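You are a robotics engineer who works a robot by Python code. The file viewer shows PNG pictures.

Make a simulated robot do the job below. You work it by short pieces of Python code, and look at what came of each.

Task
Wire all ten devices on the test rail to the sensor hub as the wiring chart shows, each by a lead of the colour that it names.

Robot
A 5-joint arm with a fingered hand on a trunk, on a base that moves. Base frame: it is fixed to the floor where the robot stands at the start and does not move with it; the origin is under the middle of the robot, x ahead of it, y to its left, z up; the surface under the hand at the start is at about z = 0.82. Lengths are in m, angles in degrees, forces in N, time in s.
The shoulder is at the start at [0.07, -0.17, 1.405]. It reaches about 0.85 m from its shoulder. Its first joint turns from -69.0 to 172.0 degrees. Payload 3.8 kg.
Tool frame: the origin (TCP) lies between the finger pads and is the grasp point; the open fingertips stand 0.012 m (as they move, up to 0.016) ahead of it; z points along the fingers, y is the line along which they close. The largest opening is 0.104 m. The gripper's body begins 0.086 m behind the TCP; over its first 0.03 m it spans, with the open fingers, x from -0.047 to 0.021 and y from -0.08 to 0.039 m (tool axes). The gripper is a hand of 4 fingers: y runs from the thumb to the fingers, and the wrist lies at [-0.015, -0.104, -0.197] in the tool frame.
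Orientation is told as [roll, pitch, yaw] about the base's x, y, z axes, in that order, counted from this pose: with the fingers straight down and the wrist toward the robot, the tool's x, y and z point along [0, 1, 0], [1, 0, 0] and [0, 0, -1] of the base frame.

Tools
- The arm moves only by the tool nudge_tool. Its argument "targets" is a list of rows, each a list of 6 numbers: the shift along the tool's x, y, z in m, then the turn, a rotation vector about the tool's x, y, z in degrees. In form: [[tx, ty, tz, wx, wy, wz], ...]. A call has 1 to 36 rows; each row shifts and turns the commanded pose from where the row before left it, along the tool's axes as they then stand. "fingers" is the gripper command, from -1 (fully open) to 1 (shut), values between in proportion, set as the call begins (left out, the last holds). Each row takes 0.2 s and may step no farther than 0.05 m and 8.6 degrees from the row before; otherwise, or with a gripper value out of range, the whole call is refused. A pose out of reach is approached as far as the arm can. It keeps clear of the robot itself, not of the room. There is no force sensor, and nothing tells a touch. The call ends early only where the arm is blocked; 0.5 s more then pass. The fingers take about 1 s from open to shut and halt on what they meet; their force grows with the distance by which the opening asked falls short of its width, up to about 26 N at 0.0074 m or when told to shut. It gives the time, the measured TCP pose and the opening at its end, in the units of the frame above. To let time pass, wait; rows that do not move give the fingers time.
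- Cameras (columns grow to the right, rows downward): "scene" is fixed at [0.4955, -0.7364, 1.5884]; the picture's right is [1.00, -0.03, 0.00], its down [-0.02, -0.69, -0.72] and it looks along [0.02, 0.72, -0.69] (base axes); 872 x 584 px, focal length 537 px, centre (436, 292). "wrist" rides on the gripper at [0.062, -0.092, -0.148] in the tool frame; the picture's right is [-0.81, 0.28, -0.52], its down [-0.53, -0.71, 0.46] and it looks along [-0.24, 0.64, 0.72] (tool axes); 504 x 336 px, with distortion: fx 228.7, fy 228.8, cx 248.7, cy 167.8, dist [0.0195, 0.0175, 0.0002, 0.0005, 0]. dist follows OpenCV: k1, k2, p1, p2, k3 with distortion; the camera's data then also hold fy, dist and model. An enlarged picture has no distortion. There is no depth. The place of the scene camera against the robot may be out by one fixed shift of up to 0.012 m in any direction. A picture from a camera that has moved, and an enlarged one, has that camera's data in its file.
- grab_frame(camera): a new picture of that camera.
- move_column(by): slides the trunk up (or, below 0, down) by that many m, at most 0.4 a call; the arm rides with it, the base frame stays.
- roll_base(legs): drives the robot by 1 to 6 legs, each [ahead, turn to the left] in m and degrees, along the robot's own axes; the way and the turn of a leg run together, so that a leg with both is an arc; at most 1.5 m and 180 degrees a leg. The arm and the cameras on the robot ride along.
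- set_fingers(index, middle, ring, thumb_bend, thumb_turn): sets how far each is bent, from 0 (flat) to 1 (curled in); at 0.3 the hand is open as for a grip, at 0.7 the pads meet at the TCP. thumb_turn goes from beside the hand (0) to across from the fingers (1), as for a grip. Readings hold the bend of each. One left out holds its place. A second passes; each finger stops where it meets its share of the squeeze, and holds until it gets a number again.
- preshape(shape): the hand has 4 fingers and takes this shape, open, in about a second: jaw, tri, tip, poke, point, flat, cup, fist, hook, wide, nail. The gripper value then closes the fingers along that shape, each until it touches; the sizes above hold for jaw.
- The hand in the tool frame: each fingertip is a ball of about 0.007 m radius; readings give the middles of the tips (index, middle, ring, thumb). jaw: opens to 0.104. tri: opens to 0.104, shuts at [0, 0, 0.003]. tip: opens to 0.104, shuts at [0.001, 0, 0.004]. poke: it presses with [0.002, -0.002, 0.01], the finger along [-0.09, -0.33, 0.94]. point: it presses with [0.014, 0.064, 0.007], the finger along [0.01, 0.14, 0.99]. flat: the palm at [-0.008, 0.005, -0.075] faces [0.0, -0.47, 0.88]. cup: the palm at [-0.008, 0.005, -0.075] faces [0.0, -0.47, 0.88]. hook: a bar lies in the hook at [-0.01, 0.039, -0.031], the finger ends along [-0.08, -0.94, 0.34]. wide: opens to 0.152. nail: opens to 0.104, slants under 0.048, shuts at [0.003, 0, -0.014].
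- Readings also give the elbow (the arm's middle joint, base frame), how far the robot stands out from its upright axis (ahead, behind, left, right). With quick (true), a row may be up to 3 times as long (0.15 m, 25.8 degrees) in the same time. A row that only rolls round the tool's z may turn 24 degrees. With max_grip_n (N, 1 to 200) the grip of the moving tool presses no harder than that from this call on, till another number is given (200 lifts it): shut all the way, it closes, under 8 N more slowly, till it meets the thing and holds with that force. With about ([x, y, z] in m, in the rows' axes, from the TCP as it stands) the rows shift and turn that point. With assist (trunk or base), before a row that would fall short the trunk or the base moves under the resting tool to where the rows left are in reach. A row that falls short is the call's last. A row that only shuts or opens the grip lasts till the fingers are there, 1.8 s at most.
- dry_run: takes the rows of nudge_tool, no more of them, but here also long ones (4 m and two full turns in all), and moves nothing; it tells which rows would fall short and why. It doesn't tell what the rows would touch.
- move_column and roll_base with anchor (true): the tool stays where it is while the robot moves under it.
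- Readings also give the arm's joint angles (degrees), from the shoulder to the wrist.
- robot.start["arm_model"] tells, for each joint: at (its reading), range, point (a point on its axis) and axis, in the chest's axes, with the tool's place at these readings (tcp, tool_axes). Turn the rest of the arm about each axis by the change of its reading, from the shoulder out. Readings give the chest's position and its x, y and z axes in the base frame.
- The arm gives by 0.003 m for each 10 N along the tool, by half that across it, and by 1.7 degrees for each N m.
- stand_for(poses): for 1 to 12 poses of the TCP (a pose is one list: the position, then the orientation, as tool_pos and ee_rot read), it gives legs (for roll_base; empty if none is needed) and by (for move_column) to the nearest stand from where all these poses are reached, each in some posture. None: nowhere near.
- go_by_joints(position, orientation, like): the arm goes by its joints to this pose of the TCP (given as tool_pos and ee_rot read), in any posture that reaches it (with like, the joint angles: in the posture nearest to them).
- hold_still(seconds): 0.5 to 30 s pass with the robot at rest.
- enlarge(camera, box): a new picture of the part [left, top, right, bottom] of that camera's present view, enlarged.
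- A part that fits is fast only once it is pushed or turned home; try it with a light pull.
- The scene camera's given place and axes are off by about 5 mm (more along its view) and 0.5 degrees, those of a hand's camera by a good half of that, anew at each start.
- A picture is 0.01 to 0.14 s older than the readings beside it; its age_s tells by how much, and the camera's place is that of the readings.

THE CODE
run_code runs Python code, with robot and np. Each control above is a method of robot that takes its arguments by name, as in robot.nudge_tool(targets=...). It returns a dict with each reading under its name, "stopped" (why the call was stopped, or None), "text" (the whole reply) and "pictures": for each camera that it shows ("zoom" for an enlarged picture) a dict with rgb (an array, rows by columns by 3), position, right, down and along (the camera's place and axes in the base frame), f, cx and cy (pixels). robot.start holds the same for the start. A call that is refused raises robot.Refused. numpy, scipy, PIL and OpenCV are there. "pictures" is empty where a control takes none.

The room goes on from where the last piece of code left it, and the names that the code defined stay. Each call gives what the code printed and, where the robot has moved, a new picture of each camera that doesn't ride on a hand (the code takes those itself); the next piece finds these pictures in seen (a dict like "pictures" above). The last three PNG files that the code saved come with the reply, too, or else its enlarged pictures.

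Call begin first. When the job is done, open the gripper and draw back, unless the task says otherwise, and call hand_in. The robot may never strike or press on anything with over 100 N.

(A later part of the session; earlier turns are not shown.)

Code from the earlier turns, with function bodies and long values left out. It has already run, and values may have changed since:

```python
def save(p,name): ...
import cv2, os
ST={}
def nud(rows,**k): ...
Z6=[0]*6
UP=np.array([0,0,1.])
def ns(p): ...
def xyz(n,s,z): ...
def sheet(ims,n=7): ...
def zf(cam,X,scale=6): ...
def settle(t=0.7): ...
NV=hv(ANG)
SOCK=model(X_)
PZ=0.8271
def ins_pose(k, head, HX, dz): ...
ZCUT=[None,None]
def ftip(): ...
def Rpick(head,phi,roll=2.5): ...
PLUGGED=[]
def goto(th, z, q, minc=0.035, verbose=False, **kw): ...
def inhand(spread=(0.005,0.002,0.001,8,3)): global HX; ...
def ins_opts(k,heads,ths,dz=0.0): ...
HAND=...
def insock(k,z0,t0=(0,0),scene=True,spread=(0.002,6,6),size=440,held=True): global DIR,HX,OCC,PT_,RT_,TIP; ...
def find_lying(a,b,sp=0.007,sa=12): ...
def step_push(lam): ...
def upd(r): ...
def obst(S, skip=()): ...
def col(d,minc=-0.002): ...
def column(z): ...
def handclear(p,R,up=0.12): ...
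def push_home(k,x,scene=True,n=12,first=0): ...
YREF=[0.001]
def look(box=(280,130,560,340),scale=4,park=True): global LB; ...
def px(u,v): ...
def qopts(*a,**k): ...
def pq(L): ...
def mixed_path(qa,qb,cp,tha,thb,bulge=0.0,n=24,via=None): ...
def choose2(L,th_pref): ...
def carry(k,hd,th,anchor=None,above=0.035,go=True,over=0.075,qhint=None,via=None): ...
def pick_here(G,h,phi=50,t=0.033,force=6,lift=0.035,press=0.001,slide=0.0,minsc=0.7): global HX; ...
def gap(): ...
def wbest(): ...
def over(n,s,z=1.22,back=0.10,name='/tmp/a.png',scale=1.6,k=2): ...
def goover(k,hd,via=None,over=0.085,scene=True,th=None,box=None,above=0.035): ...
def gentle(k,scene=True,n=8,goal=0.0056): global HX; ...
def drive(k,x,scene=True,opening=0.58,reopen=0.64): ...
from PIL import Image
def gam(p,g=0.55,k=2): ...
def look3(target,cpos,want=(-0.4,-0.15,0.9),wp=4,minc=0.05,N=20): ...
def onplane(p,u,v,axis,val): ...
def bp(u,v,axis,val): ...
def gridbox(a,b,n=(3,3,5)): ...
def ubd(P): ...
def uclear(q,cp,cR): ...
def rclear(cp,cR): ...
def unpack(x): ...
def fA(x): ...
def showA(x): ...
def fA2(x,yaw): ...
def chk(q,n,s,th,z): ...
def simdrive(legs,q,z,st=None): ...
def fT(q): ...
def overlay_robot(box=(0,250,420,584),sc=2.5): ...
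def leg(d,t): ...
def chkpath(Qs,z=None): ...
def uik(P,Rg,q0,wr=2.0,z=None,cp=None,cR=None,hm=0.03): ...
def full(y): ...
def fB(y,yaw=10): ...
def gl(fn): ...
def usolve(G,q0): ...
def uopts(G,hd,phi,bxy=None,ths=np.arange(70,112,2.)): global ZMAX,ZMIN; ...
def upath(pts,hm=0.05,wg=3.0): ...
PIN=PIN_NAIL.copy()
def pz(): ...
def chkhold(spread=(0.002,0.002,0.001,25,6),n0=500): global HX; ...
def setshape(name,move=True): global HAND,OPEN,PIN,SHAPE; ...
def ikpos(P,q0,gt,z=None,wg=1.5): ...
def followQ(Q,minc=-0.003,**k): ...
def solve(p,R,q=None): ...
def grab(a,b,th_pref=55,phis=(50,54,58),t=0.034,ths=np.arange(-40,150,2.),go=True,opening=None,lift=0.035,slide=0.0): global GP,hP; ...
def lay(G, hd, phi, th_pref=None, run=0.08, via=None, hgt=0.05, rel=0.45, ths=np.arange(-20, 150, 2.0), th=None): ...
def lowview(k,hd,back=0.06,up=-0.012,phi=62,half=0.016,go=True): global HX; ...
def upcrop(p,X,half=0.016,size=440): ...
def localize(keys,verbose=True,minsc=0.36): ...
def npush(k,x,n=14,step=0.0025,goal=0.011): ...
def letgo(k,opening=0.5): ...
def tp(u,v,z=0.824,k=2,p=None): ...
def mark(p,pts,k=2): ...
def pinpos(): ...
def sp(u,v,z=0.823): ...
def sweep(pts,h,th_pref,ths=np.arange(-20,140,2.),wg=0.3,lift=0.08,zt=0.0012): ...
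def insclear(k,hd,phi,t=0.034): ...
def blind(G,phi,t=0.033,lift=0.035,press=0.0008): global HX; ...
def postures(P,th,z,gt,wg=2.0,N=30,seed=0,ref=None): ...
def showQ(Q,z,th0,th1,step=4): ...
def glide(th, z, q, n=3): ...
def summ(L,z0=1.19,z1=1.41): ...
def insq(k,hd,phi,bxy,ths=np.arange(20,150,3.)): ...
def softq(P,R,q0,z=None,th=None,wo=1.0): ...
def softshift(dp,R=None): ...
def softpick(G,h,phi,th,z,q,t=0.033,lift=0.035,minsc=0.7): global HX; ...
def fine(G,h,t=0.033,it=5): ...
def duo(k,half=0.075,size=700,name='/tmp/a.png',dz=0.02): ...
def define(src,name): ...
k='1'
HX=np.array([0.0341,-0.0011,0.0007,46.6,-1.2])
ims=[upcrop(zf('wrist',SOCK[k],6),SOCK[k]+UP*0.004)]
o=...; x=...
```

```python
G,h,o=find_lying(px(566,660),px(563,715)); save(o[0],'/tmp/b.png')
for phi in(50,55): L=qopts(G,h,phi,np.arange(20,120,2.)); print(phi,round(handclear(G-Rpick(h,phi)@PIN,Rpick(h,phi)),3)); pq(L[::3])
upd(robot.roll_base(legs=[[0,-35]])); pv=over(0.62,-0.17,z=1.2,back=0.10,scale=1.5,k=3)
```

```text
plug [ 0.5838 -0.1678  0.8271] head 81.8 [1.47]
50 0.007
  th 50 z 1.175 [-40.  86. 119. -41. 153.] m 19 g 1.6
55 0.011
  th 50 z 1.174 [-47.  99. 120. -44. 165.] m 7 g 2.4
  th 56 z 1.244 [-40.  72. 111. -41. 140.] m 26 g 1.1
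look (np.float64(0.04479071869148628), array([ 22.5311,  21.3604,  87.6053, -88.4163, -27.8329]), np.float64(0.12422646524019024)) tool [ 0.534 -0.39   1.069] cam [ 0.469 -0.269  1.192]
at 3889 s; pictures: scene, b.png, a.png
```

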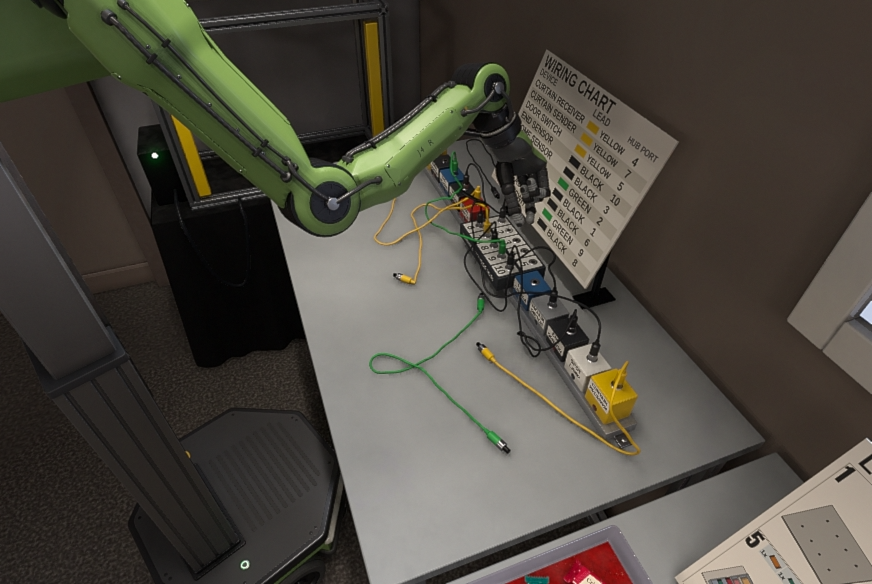

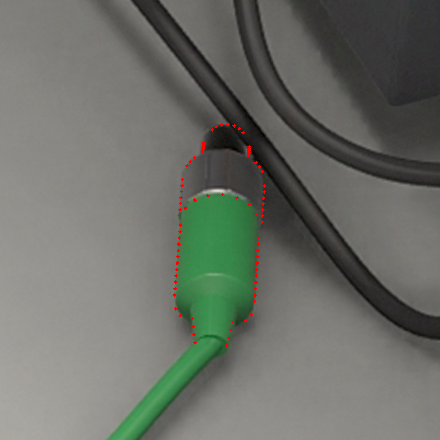

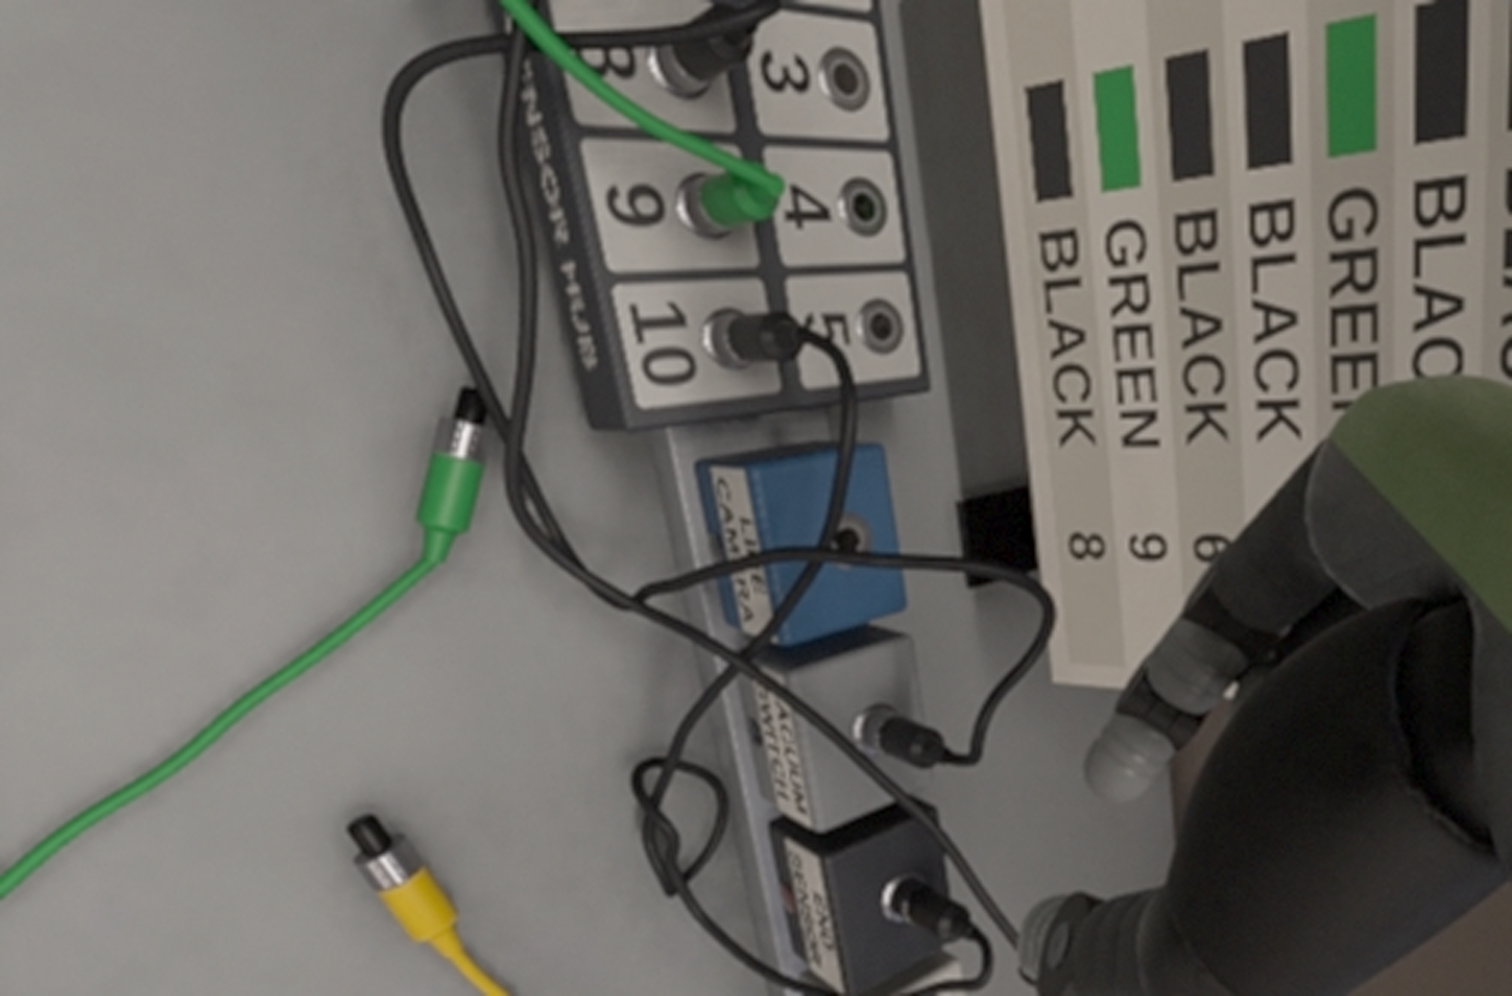

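```python
keepP=list(PLUGGED); setshape('nail',move=False)
def insclear(k,hd,phi,t=0.034,depth=0.0115,closed=True):
    H=HAND.copy()
    if closed: H[[0,2,3],1]-=[0.006,0.005,0.003]; H[[1,5,6,7],1]+=[0.005,0.004,0.003,0.002]
    p,R=ins_pose(k,hd,np.array([t,0.0005,0,phi,0]),-depth); S=np.c_[p+H[:,:3]@R.T,H[:,3]]; c=obst(S); return c.min(),int(c.argmin())
for k_,extra in(('2',[]),('5',['2','3','4'])):
    PLUGGED[:]=keepP+extra
    for phi,t,dp_ in((58,0.037,0.006),(64,0.037,0.006),(58,0.036,0.0115)): print(k_,phi,t,dp_,[(hd,round(insclear(k_,hd,phi,t,dp_)[0]*1000),insclear(k_,hd,phi,t,dp_)[1]) for hd in range(-10,65,5)])
PLUGGED[:]=keepP; setshape('tip',move=False)
```

```text
2 58 0.037 0.006 [(-10, -5, 2), (-5, -3, 2), (0, -2, 8), (5, -2, 8), (10, -1, 8), (15, 2, 8), (20, 4, 4), (25, 2, 4), (30, 2, 3), (35, -1, 3), (40, -4, 3), (45, -5, 3), (50, -6, 3), (55, -5, 3), (60, -4, 3)]
2 64 0.037 0.006 [(-10, -7, 8), (-5, -8, 8), (0, -8, 8), (5, -8, 8), (10, -6, 8), (15, -3, 8), (20, -1, 4), (25, -3, 4), (30, -3, 4), (35, -4, 3), (40, -7, 3), (45, -9, 3), (50, -9, 3), (55, -8, 3), (60, -5, 3)]
2 58 0.036 0.0115 [(-10, -9, 8), (-5, -9, 8), (0, -9, 8), (5, -9, 8), (10, -6, 8), (15, -2, 8), (20, -2, 4), (25, -4, 4), (30, -4, 4), (35, -4, 4), (40, -6, 3), (45, -8, 3), (50, -9, 3), (55, -8, 3), (60, -6, 3)]
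5 58 0.037 0.006 [(-10, -5, 2), (-5, -3, 2), (0, 0, 2), (5, 2, 2), (10, 4, 4), (15, 4, 3), (20, 4, 4), (25, 2, 4), (30, 2, 3), (35, -1, 3), (40, -4, 3), (45, -5, 3), (50, -6, 18), (55, -5, 3), (60, -4, 3)]
5 64 0.037 0.006 [(-10, -4, 2), (-5, -2, 4), (0, -3, 4), (5, -2, 4), (10, 0, 4), (15, 1, 15), (20, -1, 4), (25, -3, 4), (30, -3, 4), (35, -4, 3), (40, -7, 3), (45, -9, 3), (50, -9, 3), (55, -8, 3), (60, -5, 3)]
5 58 0.036 0.0115 [(-10, -5, 2), (-5, -3, 4), (0, -4, 4), (5, -3, 4), (10, -1, 4), (15, 0, 15), (20, -2, 4), (25, -4, 4), (30, -4, 4), (35, -4, 4), (40, -6, 3), (45, -8, 3), (50, -9, 3), (55, -8, 3), (60, -6, 3)]
at 3889 s; pictures: none, as the robot has not moved
```

```python
setshape('nail')
for phi in(55,60,65,70): L=qopts(G,h,phi,np.arange(30,120,2.)); print(phi,round(handclear(G-Rpick(h,phi)@PIN,Rpick(h,phi)),3)); pq(L[::2])
```

```text
55 0.006
  th 54 z 1.184 [-45.  89. 117. -44. 157.] m 15 g 2.0
  th 58 z 1.252 [-37.  65. 107. -39. 134.] m 29 g 0.6
60 0.007
  th 56 z 1.201 [-52.  95. 116. -46. 164.] m 8 g 2.4
  th 60 z 1.237 [-46.  79. 111. -44. 149.] m 19 g 1.5
  th 62 z 1.282 [-39.  63. 104. -41. 134.] m 27 g 0.4
65 0.008
  th 60 z 1.230 [-58.  97. 113. -47. 167.] m 4 g 2.7
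  th 62 z 1.408 [-19.  38.  78. -31. 101.] m 46 g 1.8
  th 64 z 1.385 [-25.  43.  84. -34. 109.] m 40 g 1.5
  th 66 z 1.350 [-33.  51.  92. -38. 120.] m 33 g 0.9
70 0.008
  th 30 z 1.319 [ 10.   9.  86. -58.  47.] m 31 g 1.4
  th 34 z 1.380 [  9.  12.  75. -46.  52.] m 34 g 4.2
  th 68 z 1.274 [-62.  88. 107. -46. 164.] m 4 g 2.5
  th 70 z 1.288 [-58.  80. 105. -45. 157.] m 7 g 1.9
  th 72 z 1.313 [-52.  69. 100. -43. 146.] m 14 g 0.9
at 3892 s; pictures: scene
```

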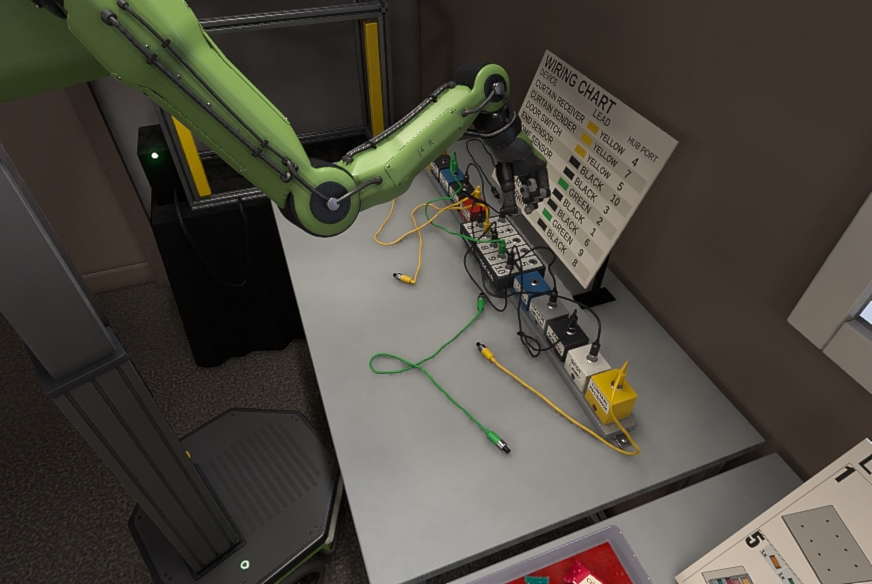

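```python
L=qopts(G,h,65,np.arange(61,66,1.)); opt=choose2(L,63); pq([opt]); th,z,q,_=opt; R=Rpick(h,65); off=-NV*0.045
q1,e=softq(G+off,R,q,z,th); print(np.round(q1),e); goto(th,1.48,q1); column(z+0.06); q1,e=softq(G+off+UP*0.06,R,ST['q'].copy()); followQ([q1]); col(PZ+0.02-pinpos()[2]); settle(0.5)
for i in range(3): softshift((G-pinpos())*[1,1,0]/(3-i),R); settle(0.5)
print(ns(pinpos())); p=zf('wrist',G,2.0); save(mark(p,[],k=2),'/tmp/a.png')
```

```text
th 65 z 1.269 [-50.  77. 107. -45. 150.] m 15 g 1.5
[-56.  80. 115. -54. 154.] [-3.327   1.5191 -2.0406]
[ 0.5825 -0.1667  0.8473]
at 3907 s; pictures: scene, a.png
```

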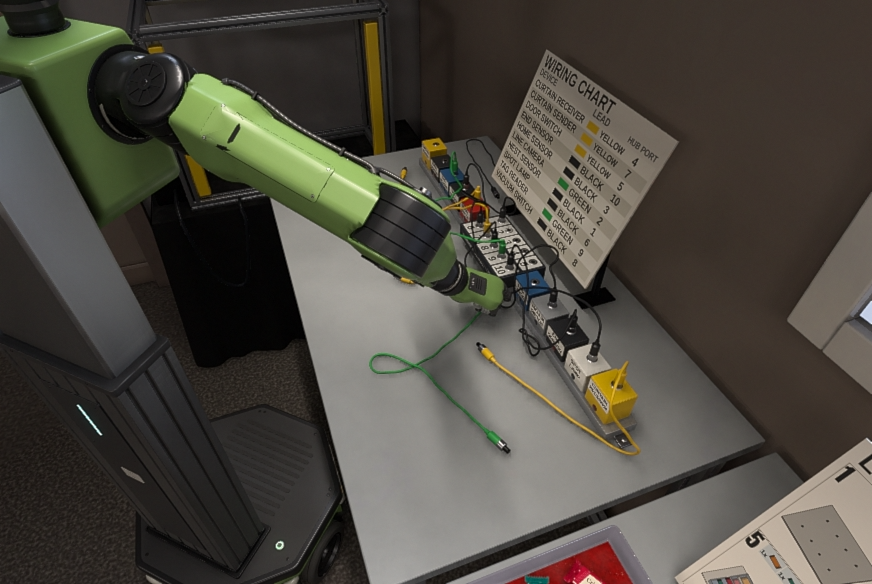

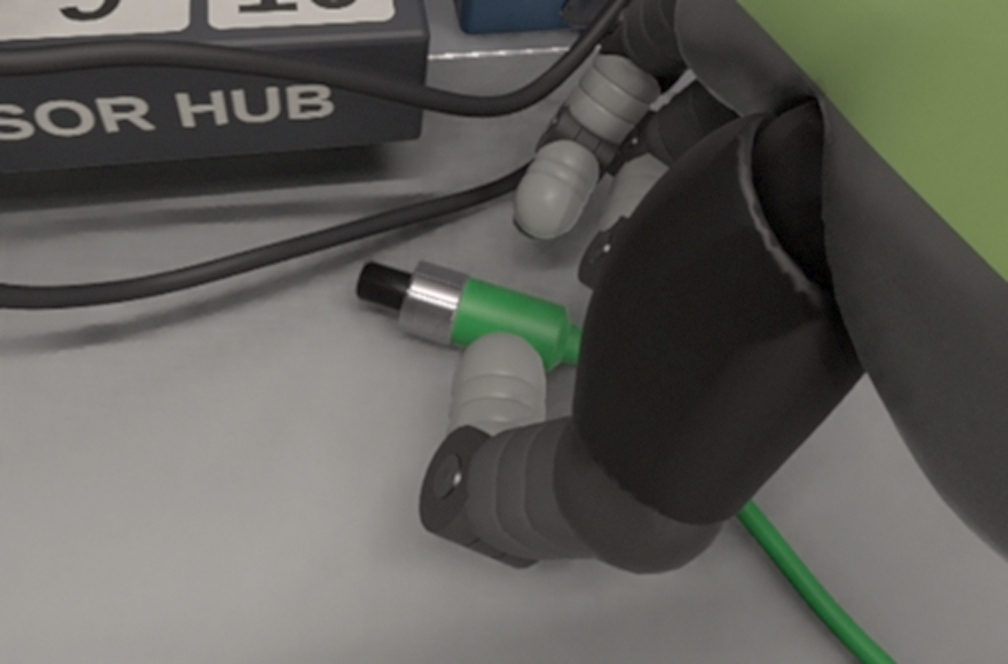

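```python
o=pick_here(G,h,phi=65,t=0.033,force=5,lift=0.015); o=o[:1]+inhand(); assert gap()>19; nud([Z6],fingers=1,max_grip_n=10); save(sheet(o,len(o)),'/tmp/b.png')
softshift(-NV*0.025); softshift(-NV*0.025); col(0.05); print(gap())
lay(xyz(0.44,0.31,PZ),118,HX[3],th_pref=103,run=0.08,via=xyz(0.42,0.05,0),hgt=0.10); setshape('tip'); look((290,130,650,480),3)
```

```text
pick offset [  0.3   0.2 -19.4] head 81.4 [1.27]
 pick offset [ 0.2 -0.1 -6.1] head 81.6 [1.38]
HX [33.7  2.7  0.  61.1 -0.7] [1.3] open 0.0099 [  2.9  12.7 -13.    2.4 -14.1 -14.9]
27.7
  th 90 z 1.236 [ -4.  25. 112. -72.  83.] m 31 g 4.7
 transit: zc 1.369 turns 3 clear 0.082 far 0.00 n 0.41..0.53 s -0.17..0.24 z 0.91..0.95
Traceback (most recent call last):
  File "code455", line 3, in <module>
    lay(xyz(0.44,0.31,PZ),118,HX[3],th_pref=103,run=0.08,via=xyz(0.42,0.05,0),hgt=0.10); setshape('tip'); look((290,130,650,480),3)
    ~~~^^^^^^^^^^^^^^^^^^^^^^^^^^^^^^^^^^^^^^^^^^^^^^^^^^^^^^^^^^^^^^^^^^^^^^^^^^^^^^^^
  File "code326", line 7, in lay
    q,z=solve(G-R@PIN,R,q); column(z+0.022); followQ(mixed_path(ST['q'].copy(),q,ST['cp'],ST['th'],ST['th'],0,8)[1:],step=0.012); print(' gap',gap())
                            ~~~~~~^^^^^^^^^
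  File "code87", line 21, in column
    def column(z): return col(z-ST['cp'][2])
                          ~~~^^^^^^^^^^^^^^^
  File "code87", line 19, in col
    bad=(c<minc)&(c<c0-0.001); assert not bad.any(),('column would touch',np.where(bad)[0],c[bad])
                                      ^^^^^^^^^^^^^
AssertionError: ('column would touch', array([ 0,  1,  2,  5,  6, 10, 12]), array([-0.0084, -0.0094, -0.0097, -0.0137, -0.0029, -0.0046, -0.0076]))
at 3927 s; pictures: scene, b.png
```

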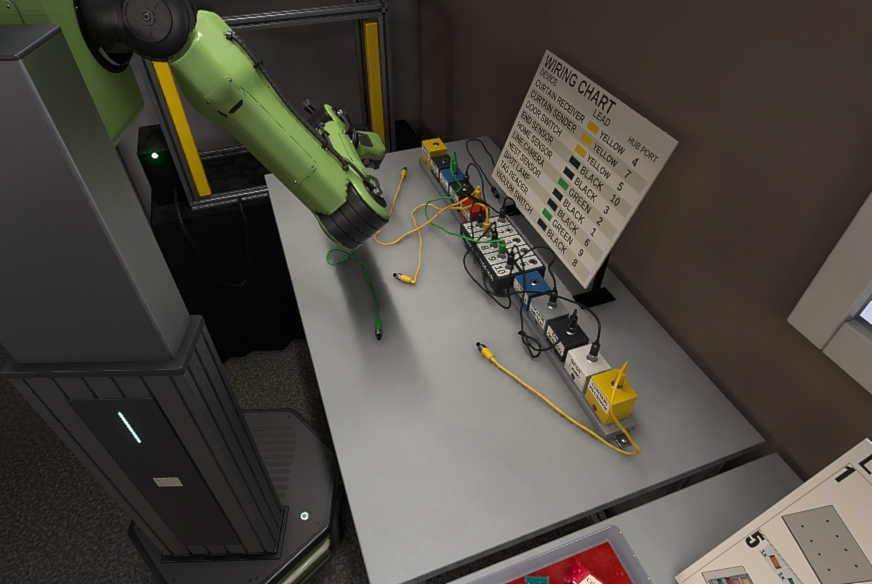

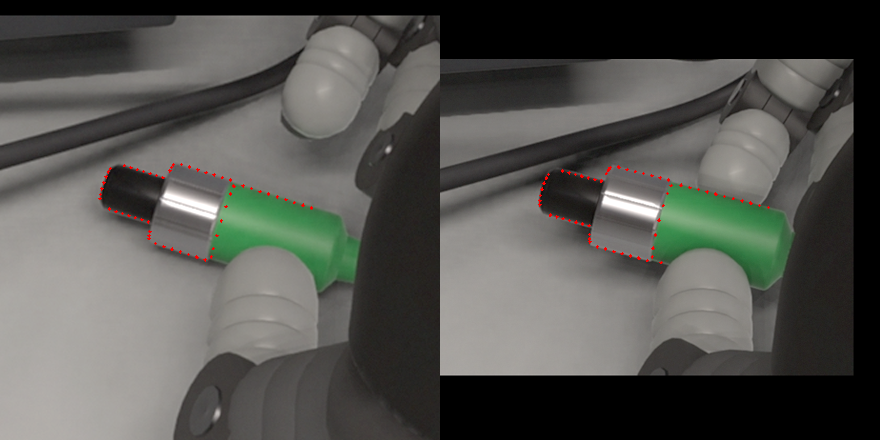

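```python
print(ns(pinpos()),ST['th'],ST['cp'][2],gap())
col(PZ+0.03-pinpos()[2]); q,e=softq(xyz(0.44,0.32,PZ+0.03),Rpick(118,62,0),ST['q'].copy()); print(np.round(q),e)
followQ(mixed_path(ST['q'].copy(),q,ST['cp'],ST['th'],ST['th'],0,8)[1:],step=0.012); settle(0.5)
col(PZ+0.003-pinpos()[2]); nud([Z6]*3,fingers=0.45); col(0.02); col(0.09); setshape('tip'); look((290,130,650,480),3)
```

```text
[0.4524 0.2347 0.9602] 90.08594417604924 1.3697 27.7
[ -2.  24. 111. -71.  80.] [-0.6116  2.0434  1.5267]
at 3949 s; pictures: scene, a.png
```

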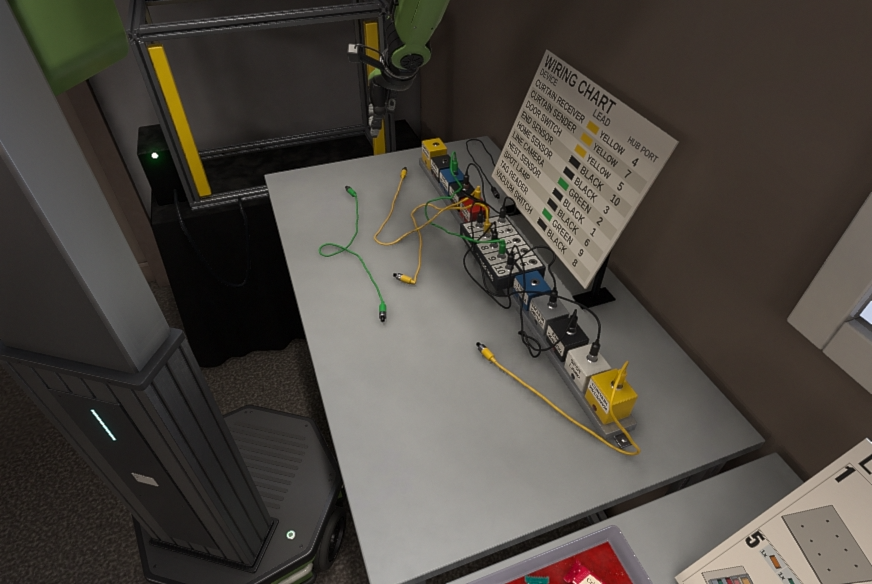

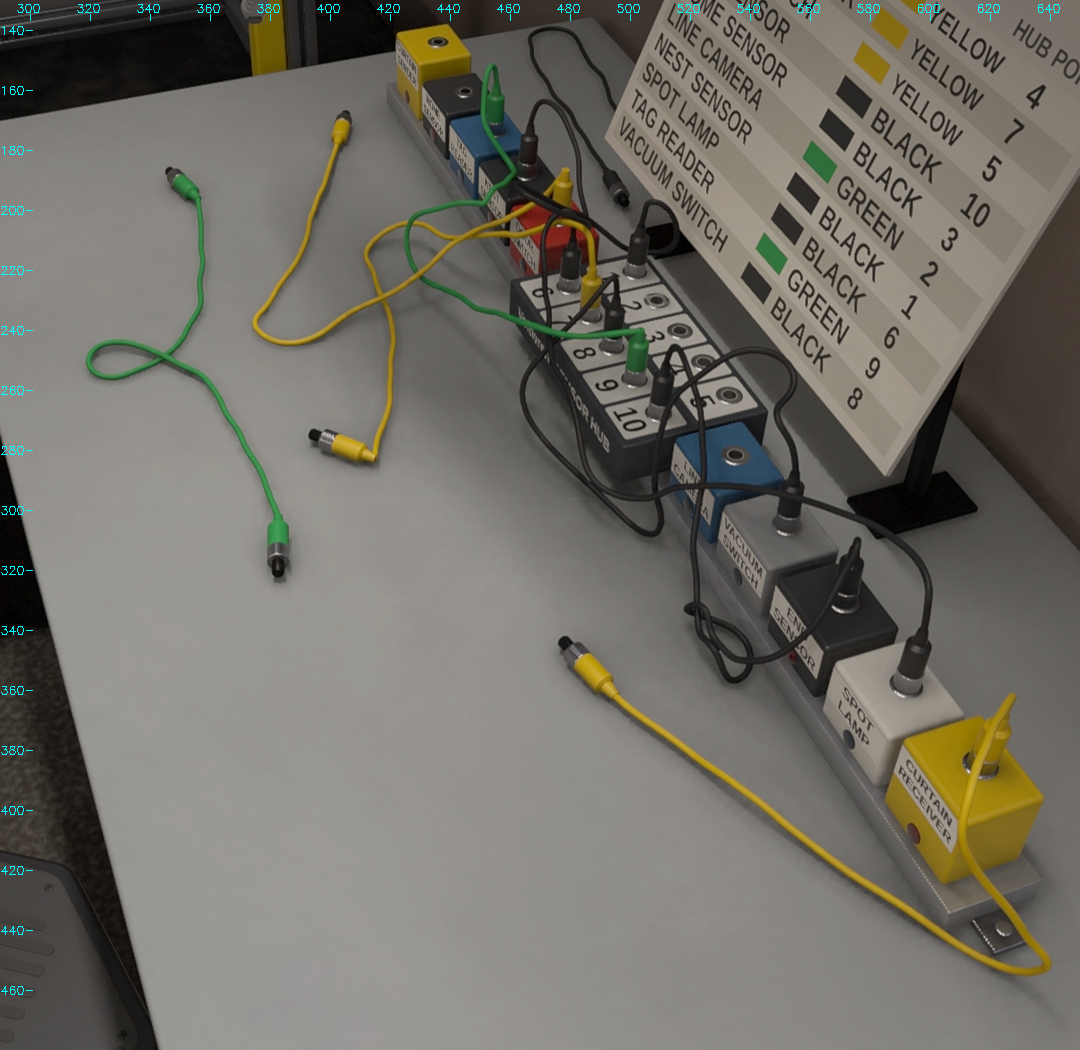

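```python
define('''
def widefit(c,scene=True):
    global HX
    ZCUT[1]=None; best=None; keep=HX.copy(); L=localize(near(c,3),verbose=False) if c[0]!='_' else NOLOC
    for phi in(45,62,79):
        h,s,o,(tip,d),vw=fit_both(np.array([keep[0],keep[1],keep[2],phi,0.]),L,scene,(0.003,0.003,0.0015,10,9),440,350)
        if best is None or sum(s)>sum(best[1]): best=(h,s,o,tip,d)
    global TIP,DIR
    HX,s,o,TIP,DIR=best; print('HX',np.round(HX*[1000,1000,1000,1,1],1),s,'tilt',np.round(np.degrees(ns(DIR)[:2]),1),'gap',gap(),'w',wbest()); save(sheet(o,len(o)),'/tmp/a.png'); return o
def corner(c,th,hd,phi=42,via=None,over=0.085):
    global HX
    keep=HX.copy(); HX=np.array([keep[0],0.0025,0,phi,0.]); carry(c,hd,th,None,above=0.03,over=over,via=via); HX=np.array([keep[0],0.003,0.0005,phi,0]); assert gap()>19,'lost'; return widefit(c)
def reseat2(c,face=0.6525,zp=0.8775,over=0.0011,force=20):
    global HX
    P=ns(pinpos()); shift(SV*(ns(SOCK[c])[1]-P[1])-NV*0.002); col(zp-P[2]); settle(0.5); ims=[]; n1=face-0.00715-0.0038
    m=int(np.ceil((n1-ns(pinpos())[0])/0.005))
    for i in range(m): shift(NV*(n1-ns(pinpos())[0])/(m-i)); settle(0.5)
    print(gap(),ftip(),np.round(ns(pinpos()),4)); ims.append(overlay(zf('scene',pinpos()),ctr=pinpos(),half=0.045)); assert gap()>19
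    nud([Z6]*2,fingers=1,max_grip_n=3); shift(NV*(face-0.00715+over-ns(pinpos())[0])); settle(0.5); print(gap(),ftip(),np.round(ns(pinpos()),4))
    nud([Z6],fingers=1,max_grip_n=force); settle(0.5); shift(-NV*0.017); col(0.03); settle(0.5); HX=np.array([0.034,-0.0005,0.0005,45,0.])
    o=measure(c,spread=(0.003,0.002,0.0015,10,6),n0=500,keys=[]); print(ftip(),wbest()); save(np.hstack(ims+o),'/tmp/a.png')
''','reseat2')
o=grab(px(171,170),px(191,192),th_pref=100,phis=(50,52,54),t=0.035,ths=np.arange(80,125,1.)); Image.open('/tmp/a.png').save('/tmp/b.png')
assert wbest()<3.6
o=corner('_l',100,-16,via=xyz(0.53,0.30,0))
```

```text
plug [0.4382 0.3179 0.8271] head 122.8 [2.05]
phi 50
  th 100 z 1.246 [-26.  51. 115. -50. 121.] m 29 g 1.5
 pick offset [ -1.   -1.2 -17.7] head 123.0 [1.32]
 pick offset [ 0.3  0.1 -5.4] head 122.3 [1.64]
HX [35.3  4.3  1.3 48.3 -1.7] [1.62] open 0.0131 [  1.4  11.2   4.3   0.2 -13.4   2.3]
w 1.2 gap 24.6
 transit: zc 1.349 turns 0 clear 0.036 far 0.00 n 0.44..0.63 s 0.30..0.38 z 0.93..0.97
HX [34.8  3.9  0.4 51.  -1.4] [1.47, 1.54] tilt [-8.8  1.1] gap 25.7 w 1.2
at 3975 s; pictures: scene, b.png, a.png
```

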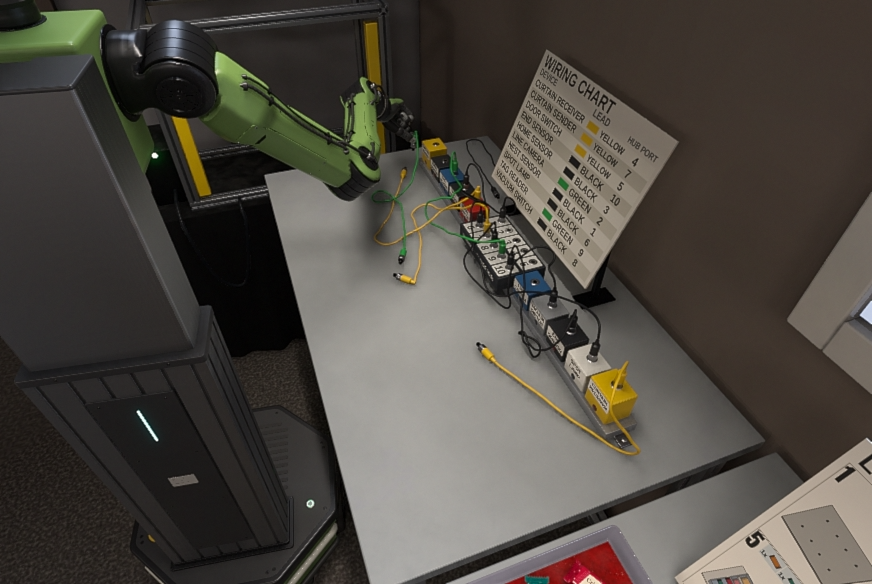

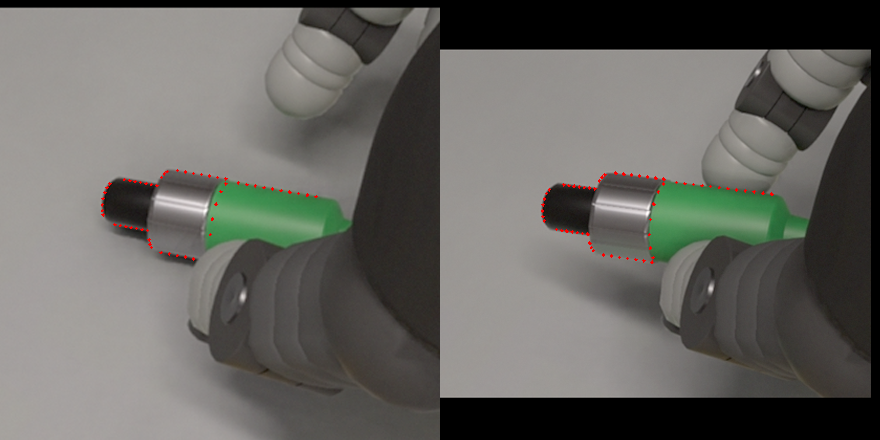

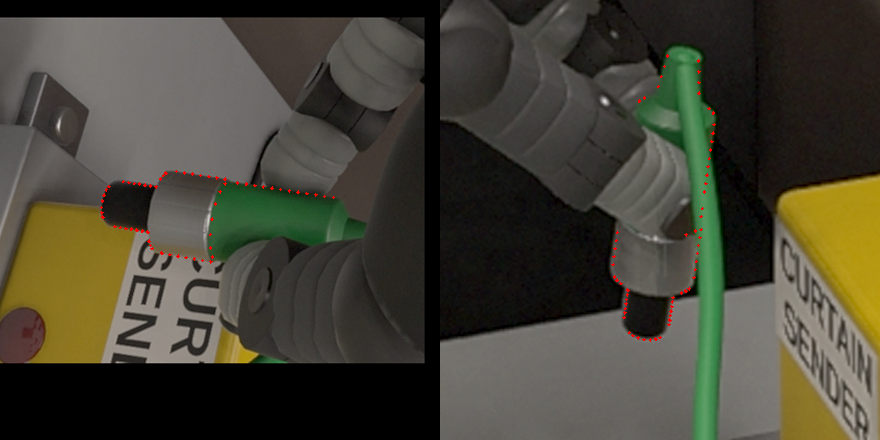

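```python
import inspect
duo('_l',half=0.075); print(gap(),ftip(),HX,np.round(ns(pinpos()),4))
```

```text
25.7 [  1.4  11.2   4.3   0.1 -14.5   1.8] [ 0.0348  0.0039  0.0004 50.9517 -1.4245] [0.6291 0.3835 0.9123]
at 3975 s; pictures: a.png
```

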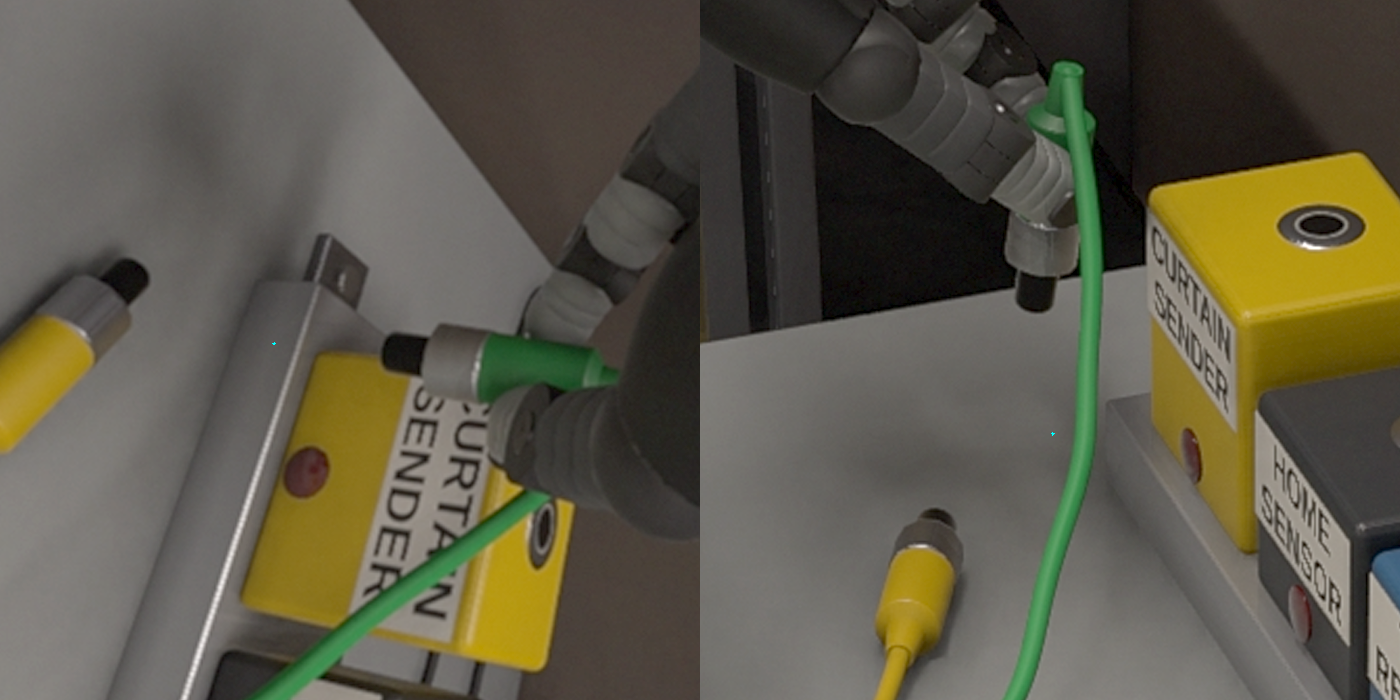

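```python
reseat2('_l'); print(HX,gap())
```

```text
25.7 [  1.4  11.2   4.3   0.1 -14.5   1.8] [0.643  0.3848 0.8766]
24.7 [  1.4  11.2   4.3   0.  -13.5   3.2] [0.6437 0.3851 0.8775]
  loc [0. 0. 0.] [0. 0. 0.] socks [] patches 0/0 rms 0.0 learnt 0
HX [35.1  3.6 -1.2 37.8 -3.2] [1.33, 1.1] | tip-sock n,s,z [ 3.  -4.2 24.4] tilt [ 3.3 -4.1] gap 23.3
[  1.   10.    4.8  -1.8 -13.3   2.7] 3.1
[ 0.0351  0.0036 -0.0012 37.8068 -3.1985] 23.3
at 3992 s; pictures: scene, a.png
```

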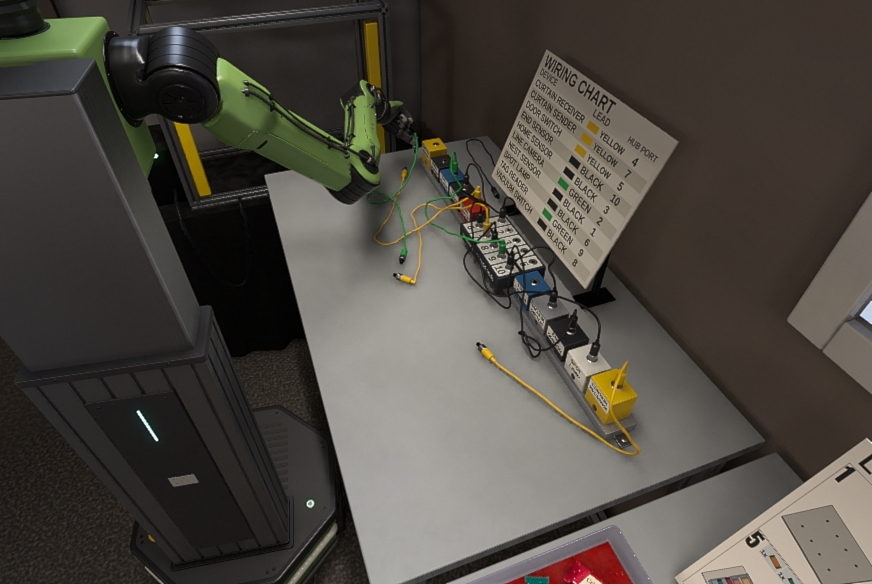

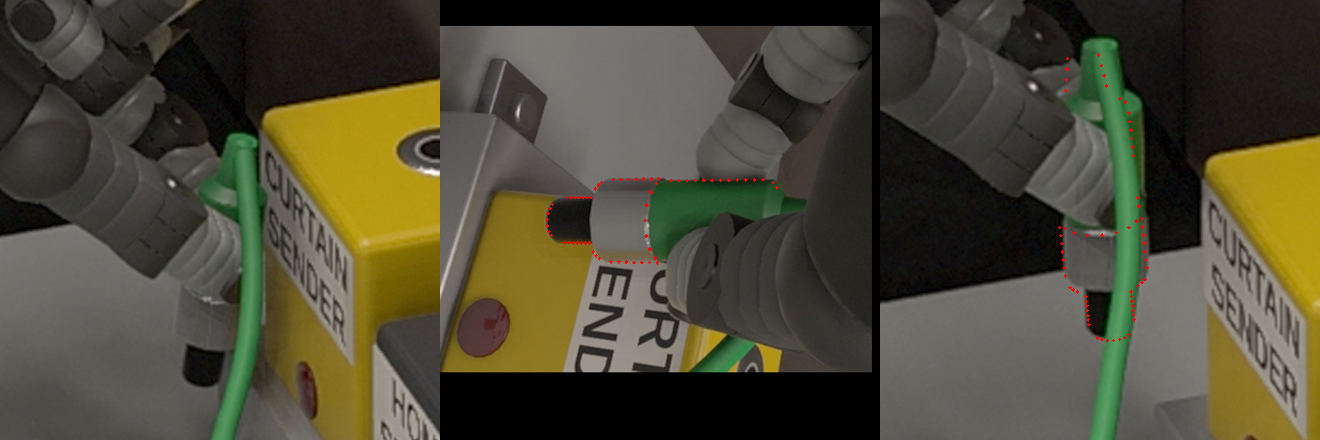

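```python
look((330,110,590,320),5,park=False)
```

```text
at 3992 s; pictures: a.png
```

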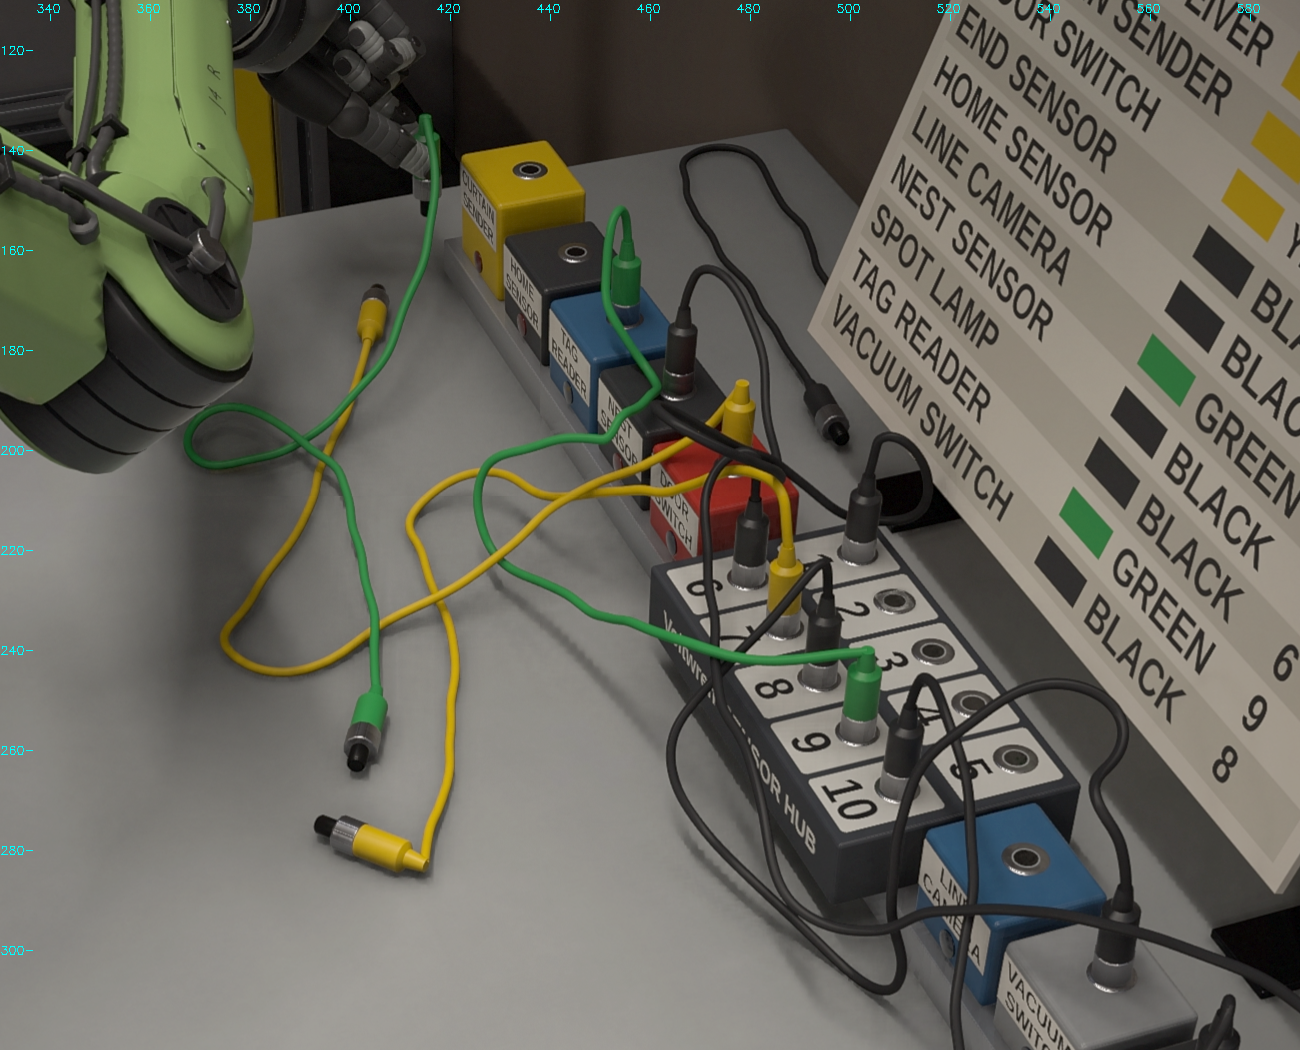

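```python
L=ins_opts('2',[8,12,16],np.arange(60,95,3.))
for o in L: print(o['hd'],o['th'],round(o['z'],3),np.round(o['q']),round(o['g'],2),round(o['c'],4))
```

```text
8 66.0 1.192 [-35. 101.  91.  10.  44.] 1.57 0.0066
8 69.0 1.231 [-36.  95.  89.  10.  39.] 1.72 0.0066
8 72.0 1.265 [-37.  88.  85.  10.  34.] 1.82 0.0066
8 75.0 1.298 [-37.  82.  81.  12.  30.] 1.9 0.0066
8 78.0 1.328 [-37.  77.  77.  14.  27.] 1.96 0.0065
8 81.0 1.357 [-36.  72.  72.  17.  23.] 2.04 0.0065
8 84.0 1.384 [-35.  67.  66.  20.  20.] 2.12 0.0065
8 87.0 1.408 [-34.  63.  59.  24.  17.] 2.26 0.0065
12 66.0 1.188 [-35. 102.  89.  15.  42.] 1.53 0.0077
12 69.0 1.227 [-36.  95.  86.  15.  37.] 1.7 0.0078
12 72.0 1.261 [-37.  89.  83.  16.  33.] 1.84 0.0078
12 75.0 1.293 [-38.  83.  79.  17.  29.] 1.94 0.0078
12 78.0 1.322 [-38.  78.  75.  19.  25.] 2.03 0.0078
12 81.0 1.349 [-37.  73.  70.  22.  22.] 2.12 0.0078
12 84.0 1.374 [-36.  69.  64.  25.  20.] 2.22 0.0078
12 87.0 1.397 [-35.  65.  58.  28.  17.] 2.38 0.0078
16 66.0 1.181 [-35. 102.  86.  21.  40.] 1.49 0.0082
16 69.0 1.221 [-37.  96.  84.  21.  35.] 1.69 0.0082
16 72.0 1.255 [-38.  90.  81.  21.  31.] 1.85 0.0083
16 75.0 1.286 [-38.  85.  77.  23.  28.] 1.97 0.0083
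16 78.0 1.314 [-38.  80.  73.  24.  24.] 2.07 0.0083
16 81.0 1.34 [-38.  75.  68.  27.  22.] 2.2 0.0083
16 84.0 1.364 [-38.  71.  63.  30.  19.] 2.31 0.0083
16 87.0 1.385 [-37.  67.  57.  33.  17.] 2.45 0.0083
16 90.0 1.404 [-35.  63.  51.  36.  15.] 2.68 0.0083
at 3992 s; pictures: none, as the robot has not moved
```

```python
carry('2',12,76,over=0.14,above=0.09,via=xyz(0.62,0.18,0)); ZCUT[1]=None
print(gap(),ftip(),np.round(ns(pinpos()),4))
look((330,100,590,320),5,park=False); Image.open('/tmp/a.png').save('/tmp/b.png'); duo('2',half=0.10,dz=0.05)
```

```text
transit: zc 1.443 turns 2 clear 0.065 far 0.00 n 0.58..0.71 s -0.02..0.38 z 1.05..1.07
23.8 [  1.   10.    4.8  -0.6 -13.8   3.1] [ 0.7115 -0.0133  0.9983]
at 4005 s; pictures: scene, b.png, a.png
```

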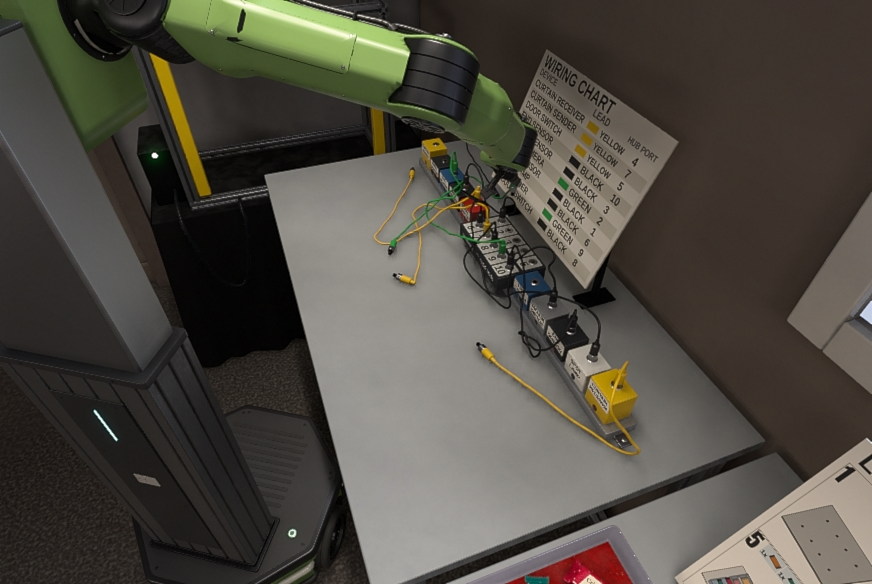

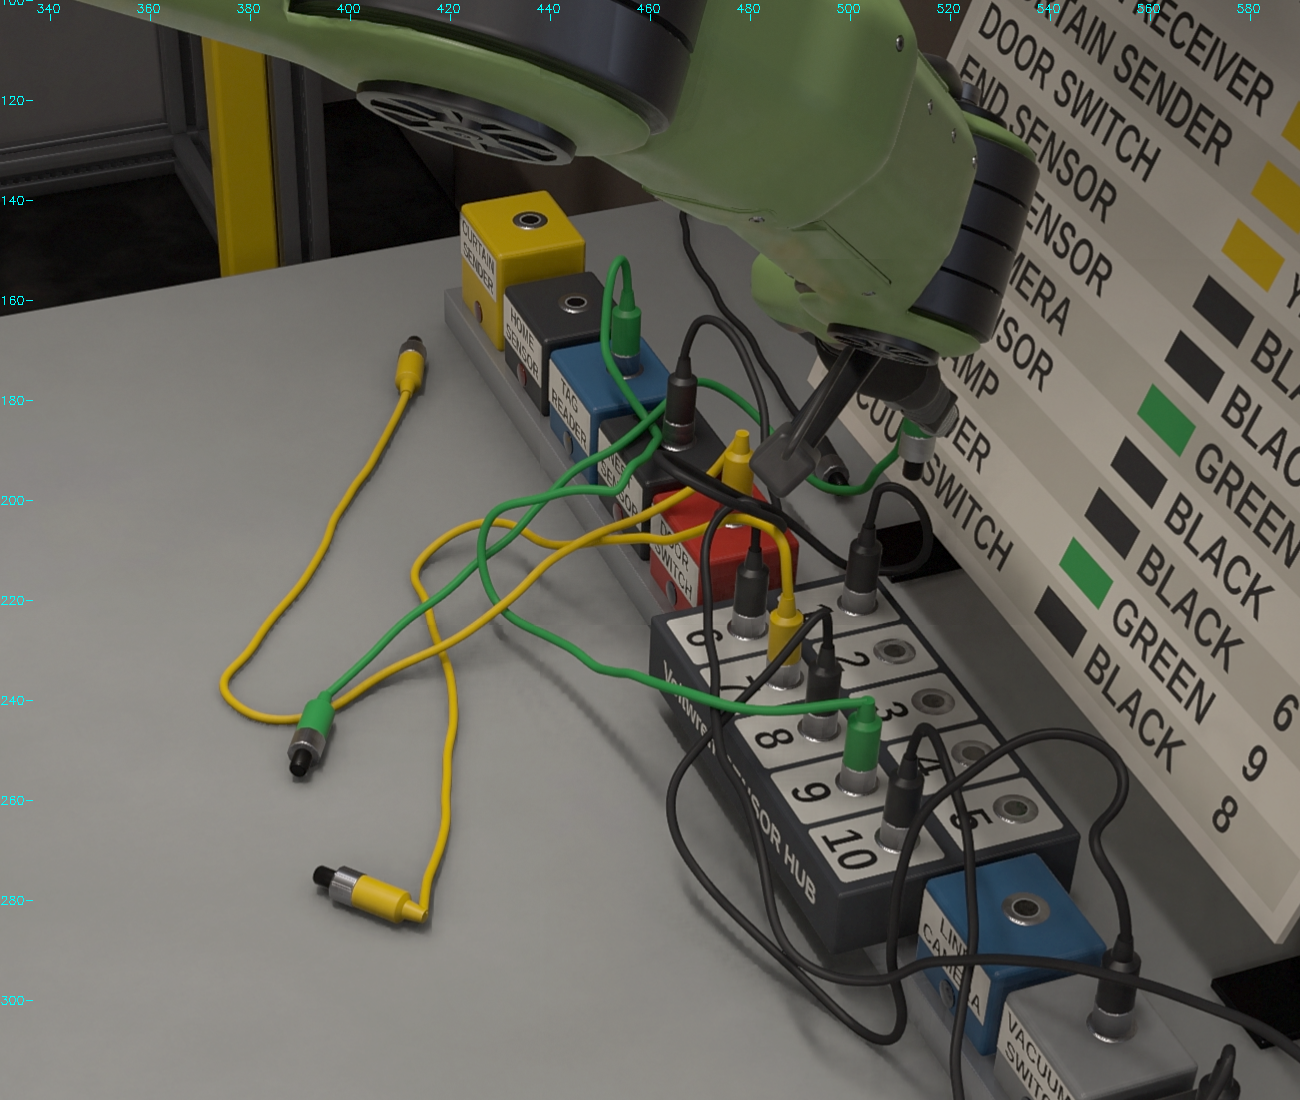

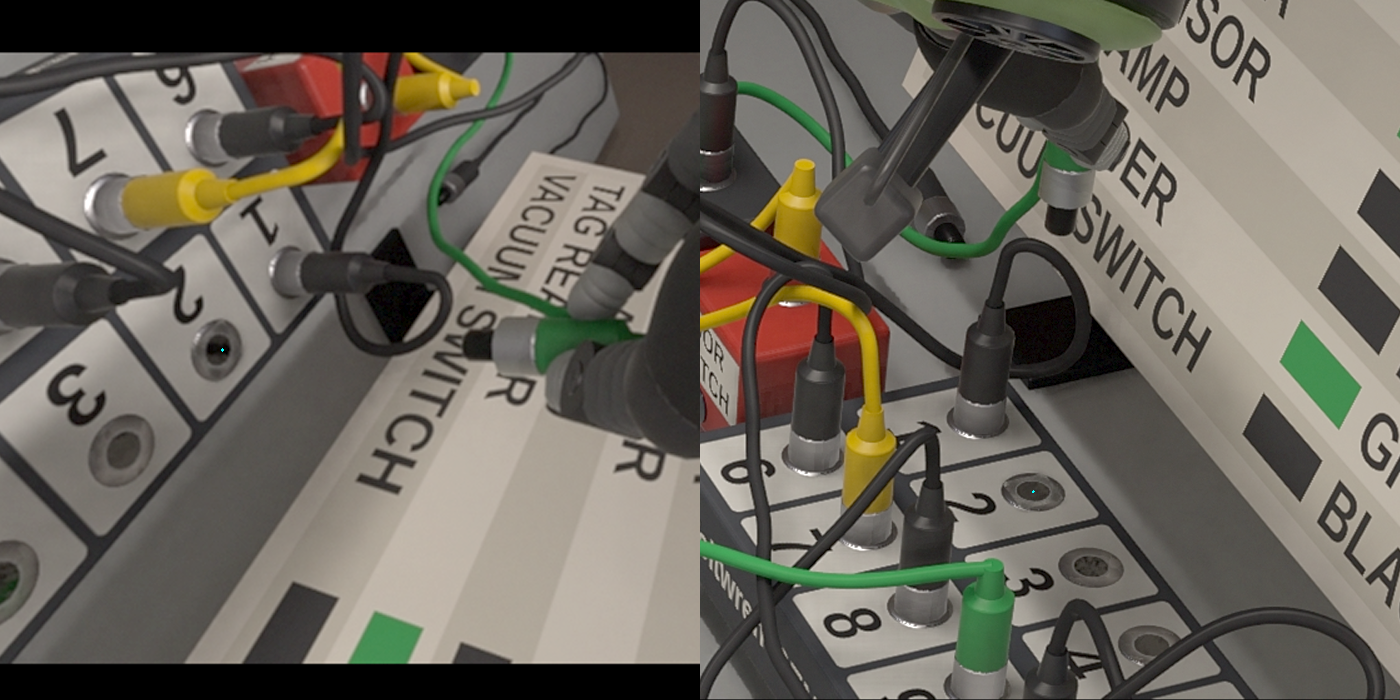

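```python
look((415,150,505,225),12,park=False); Image.open('/tmp/a.png').save('/tmp/b.png')
r=robot.grab_frame(camera='wrist'); save(cv2.resize(r['pictures']['wrist']['rgb'],None,fx=2.5,fy=2.5,interpolation=cv2.INTER_CUBIC),'/tmp/c.png')
```

```text
at 4005 s; pictures: a.png, b.png, c.png
```

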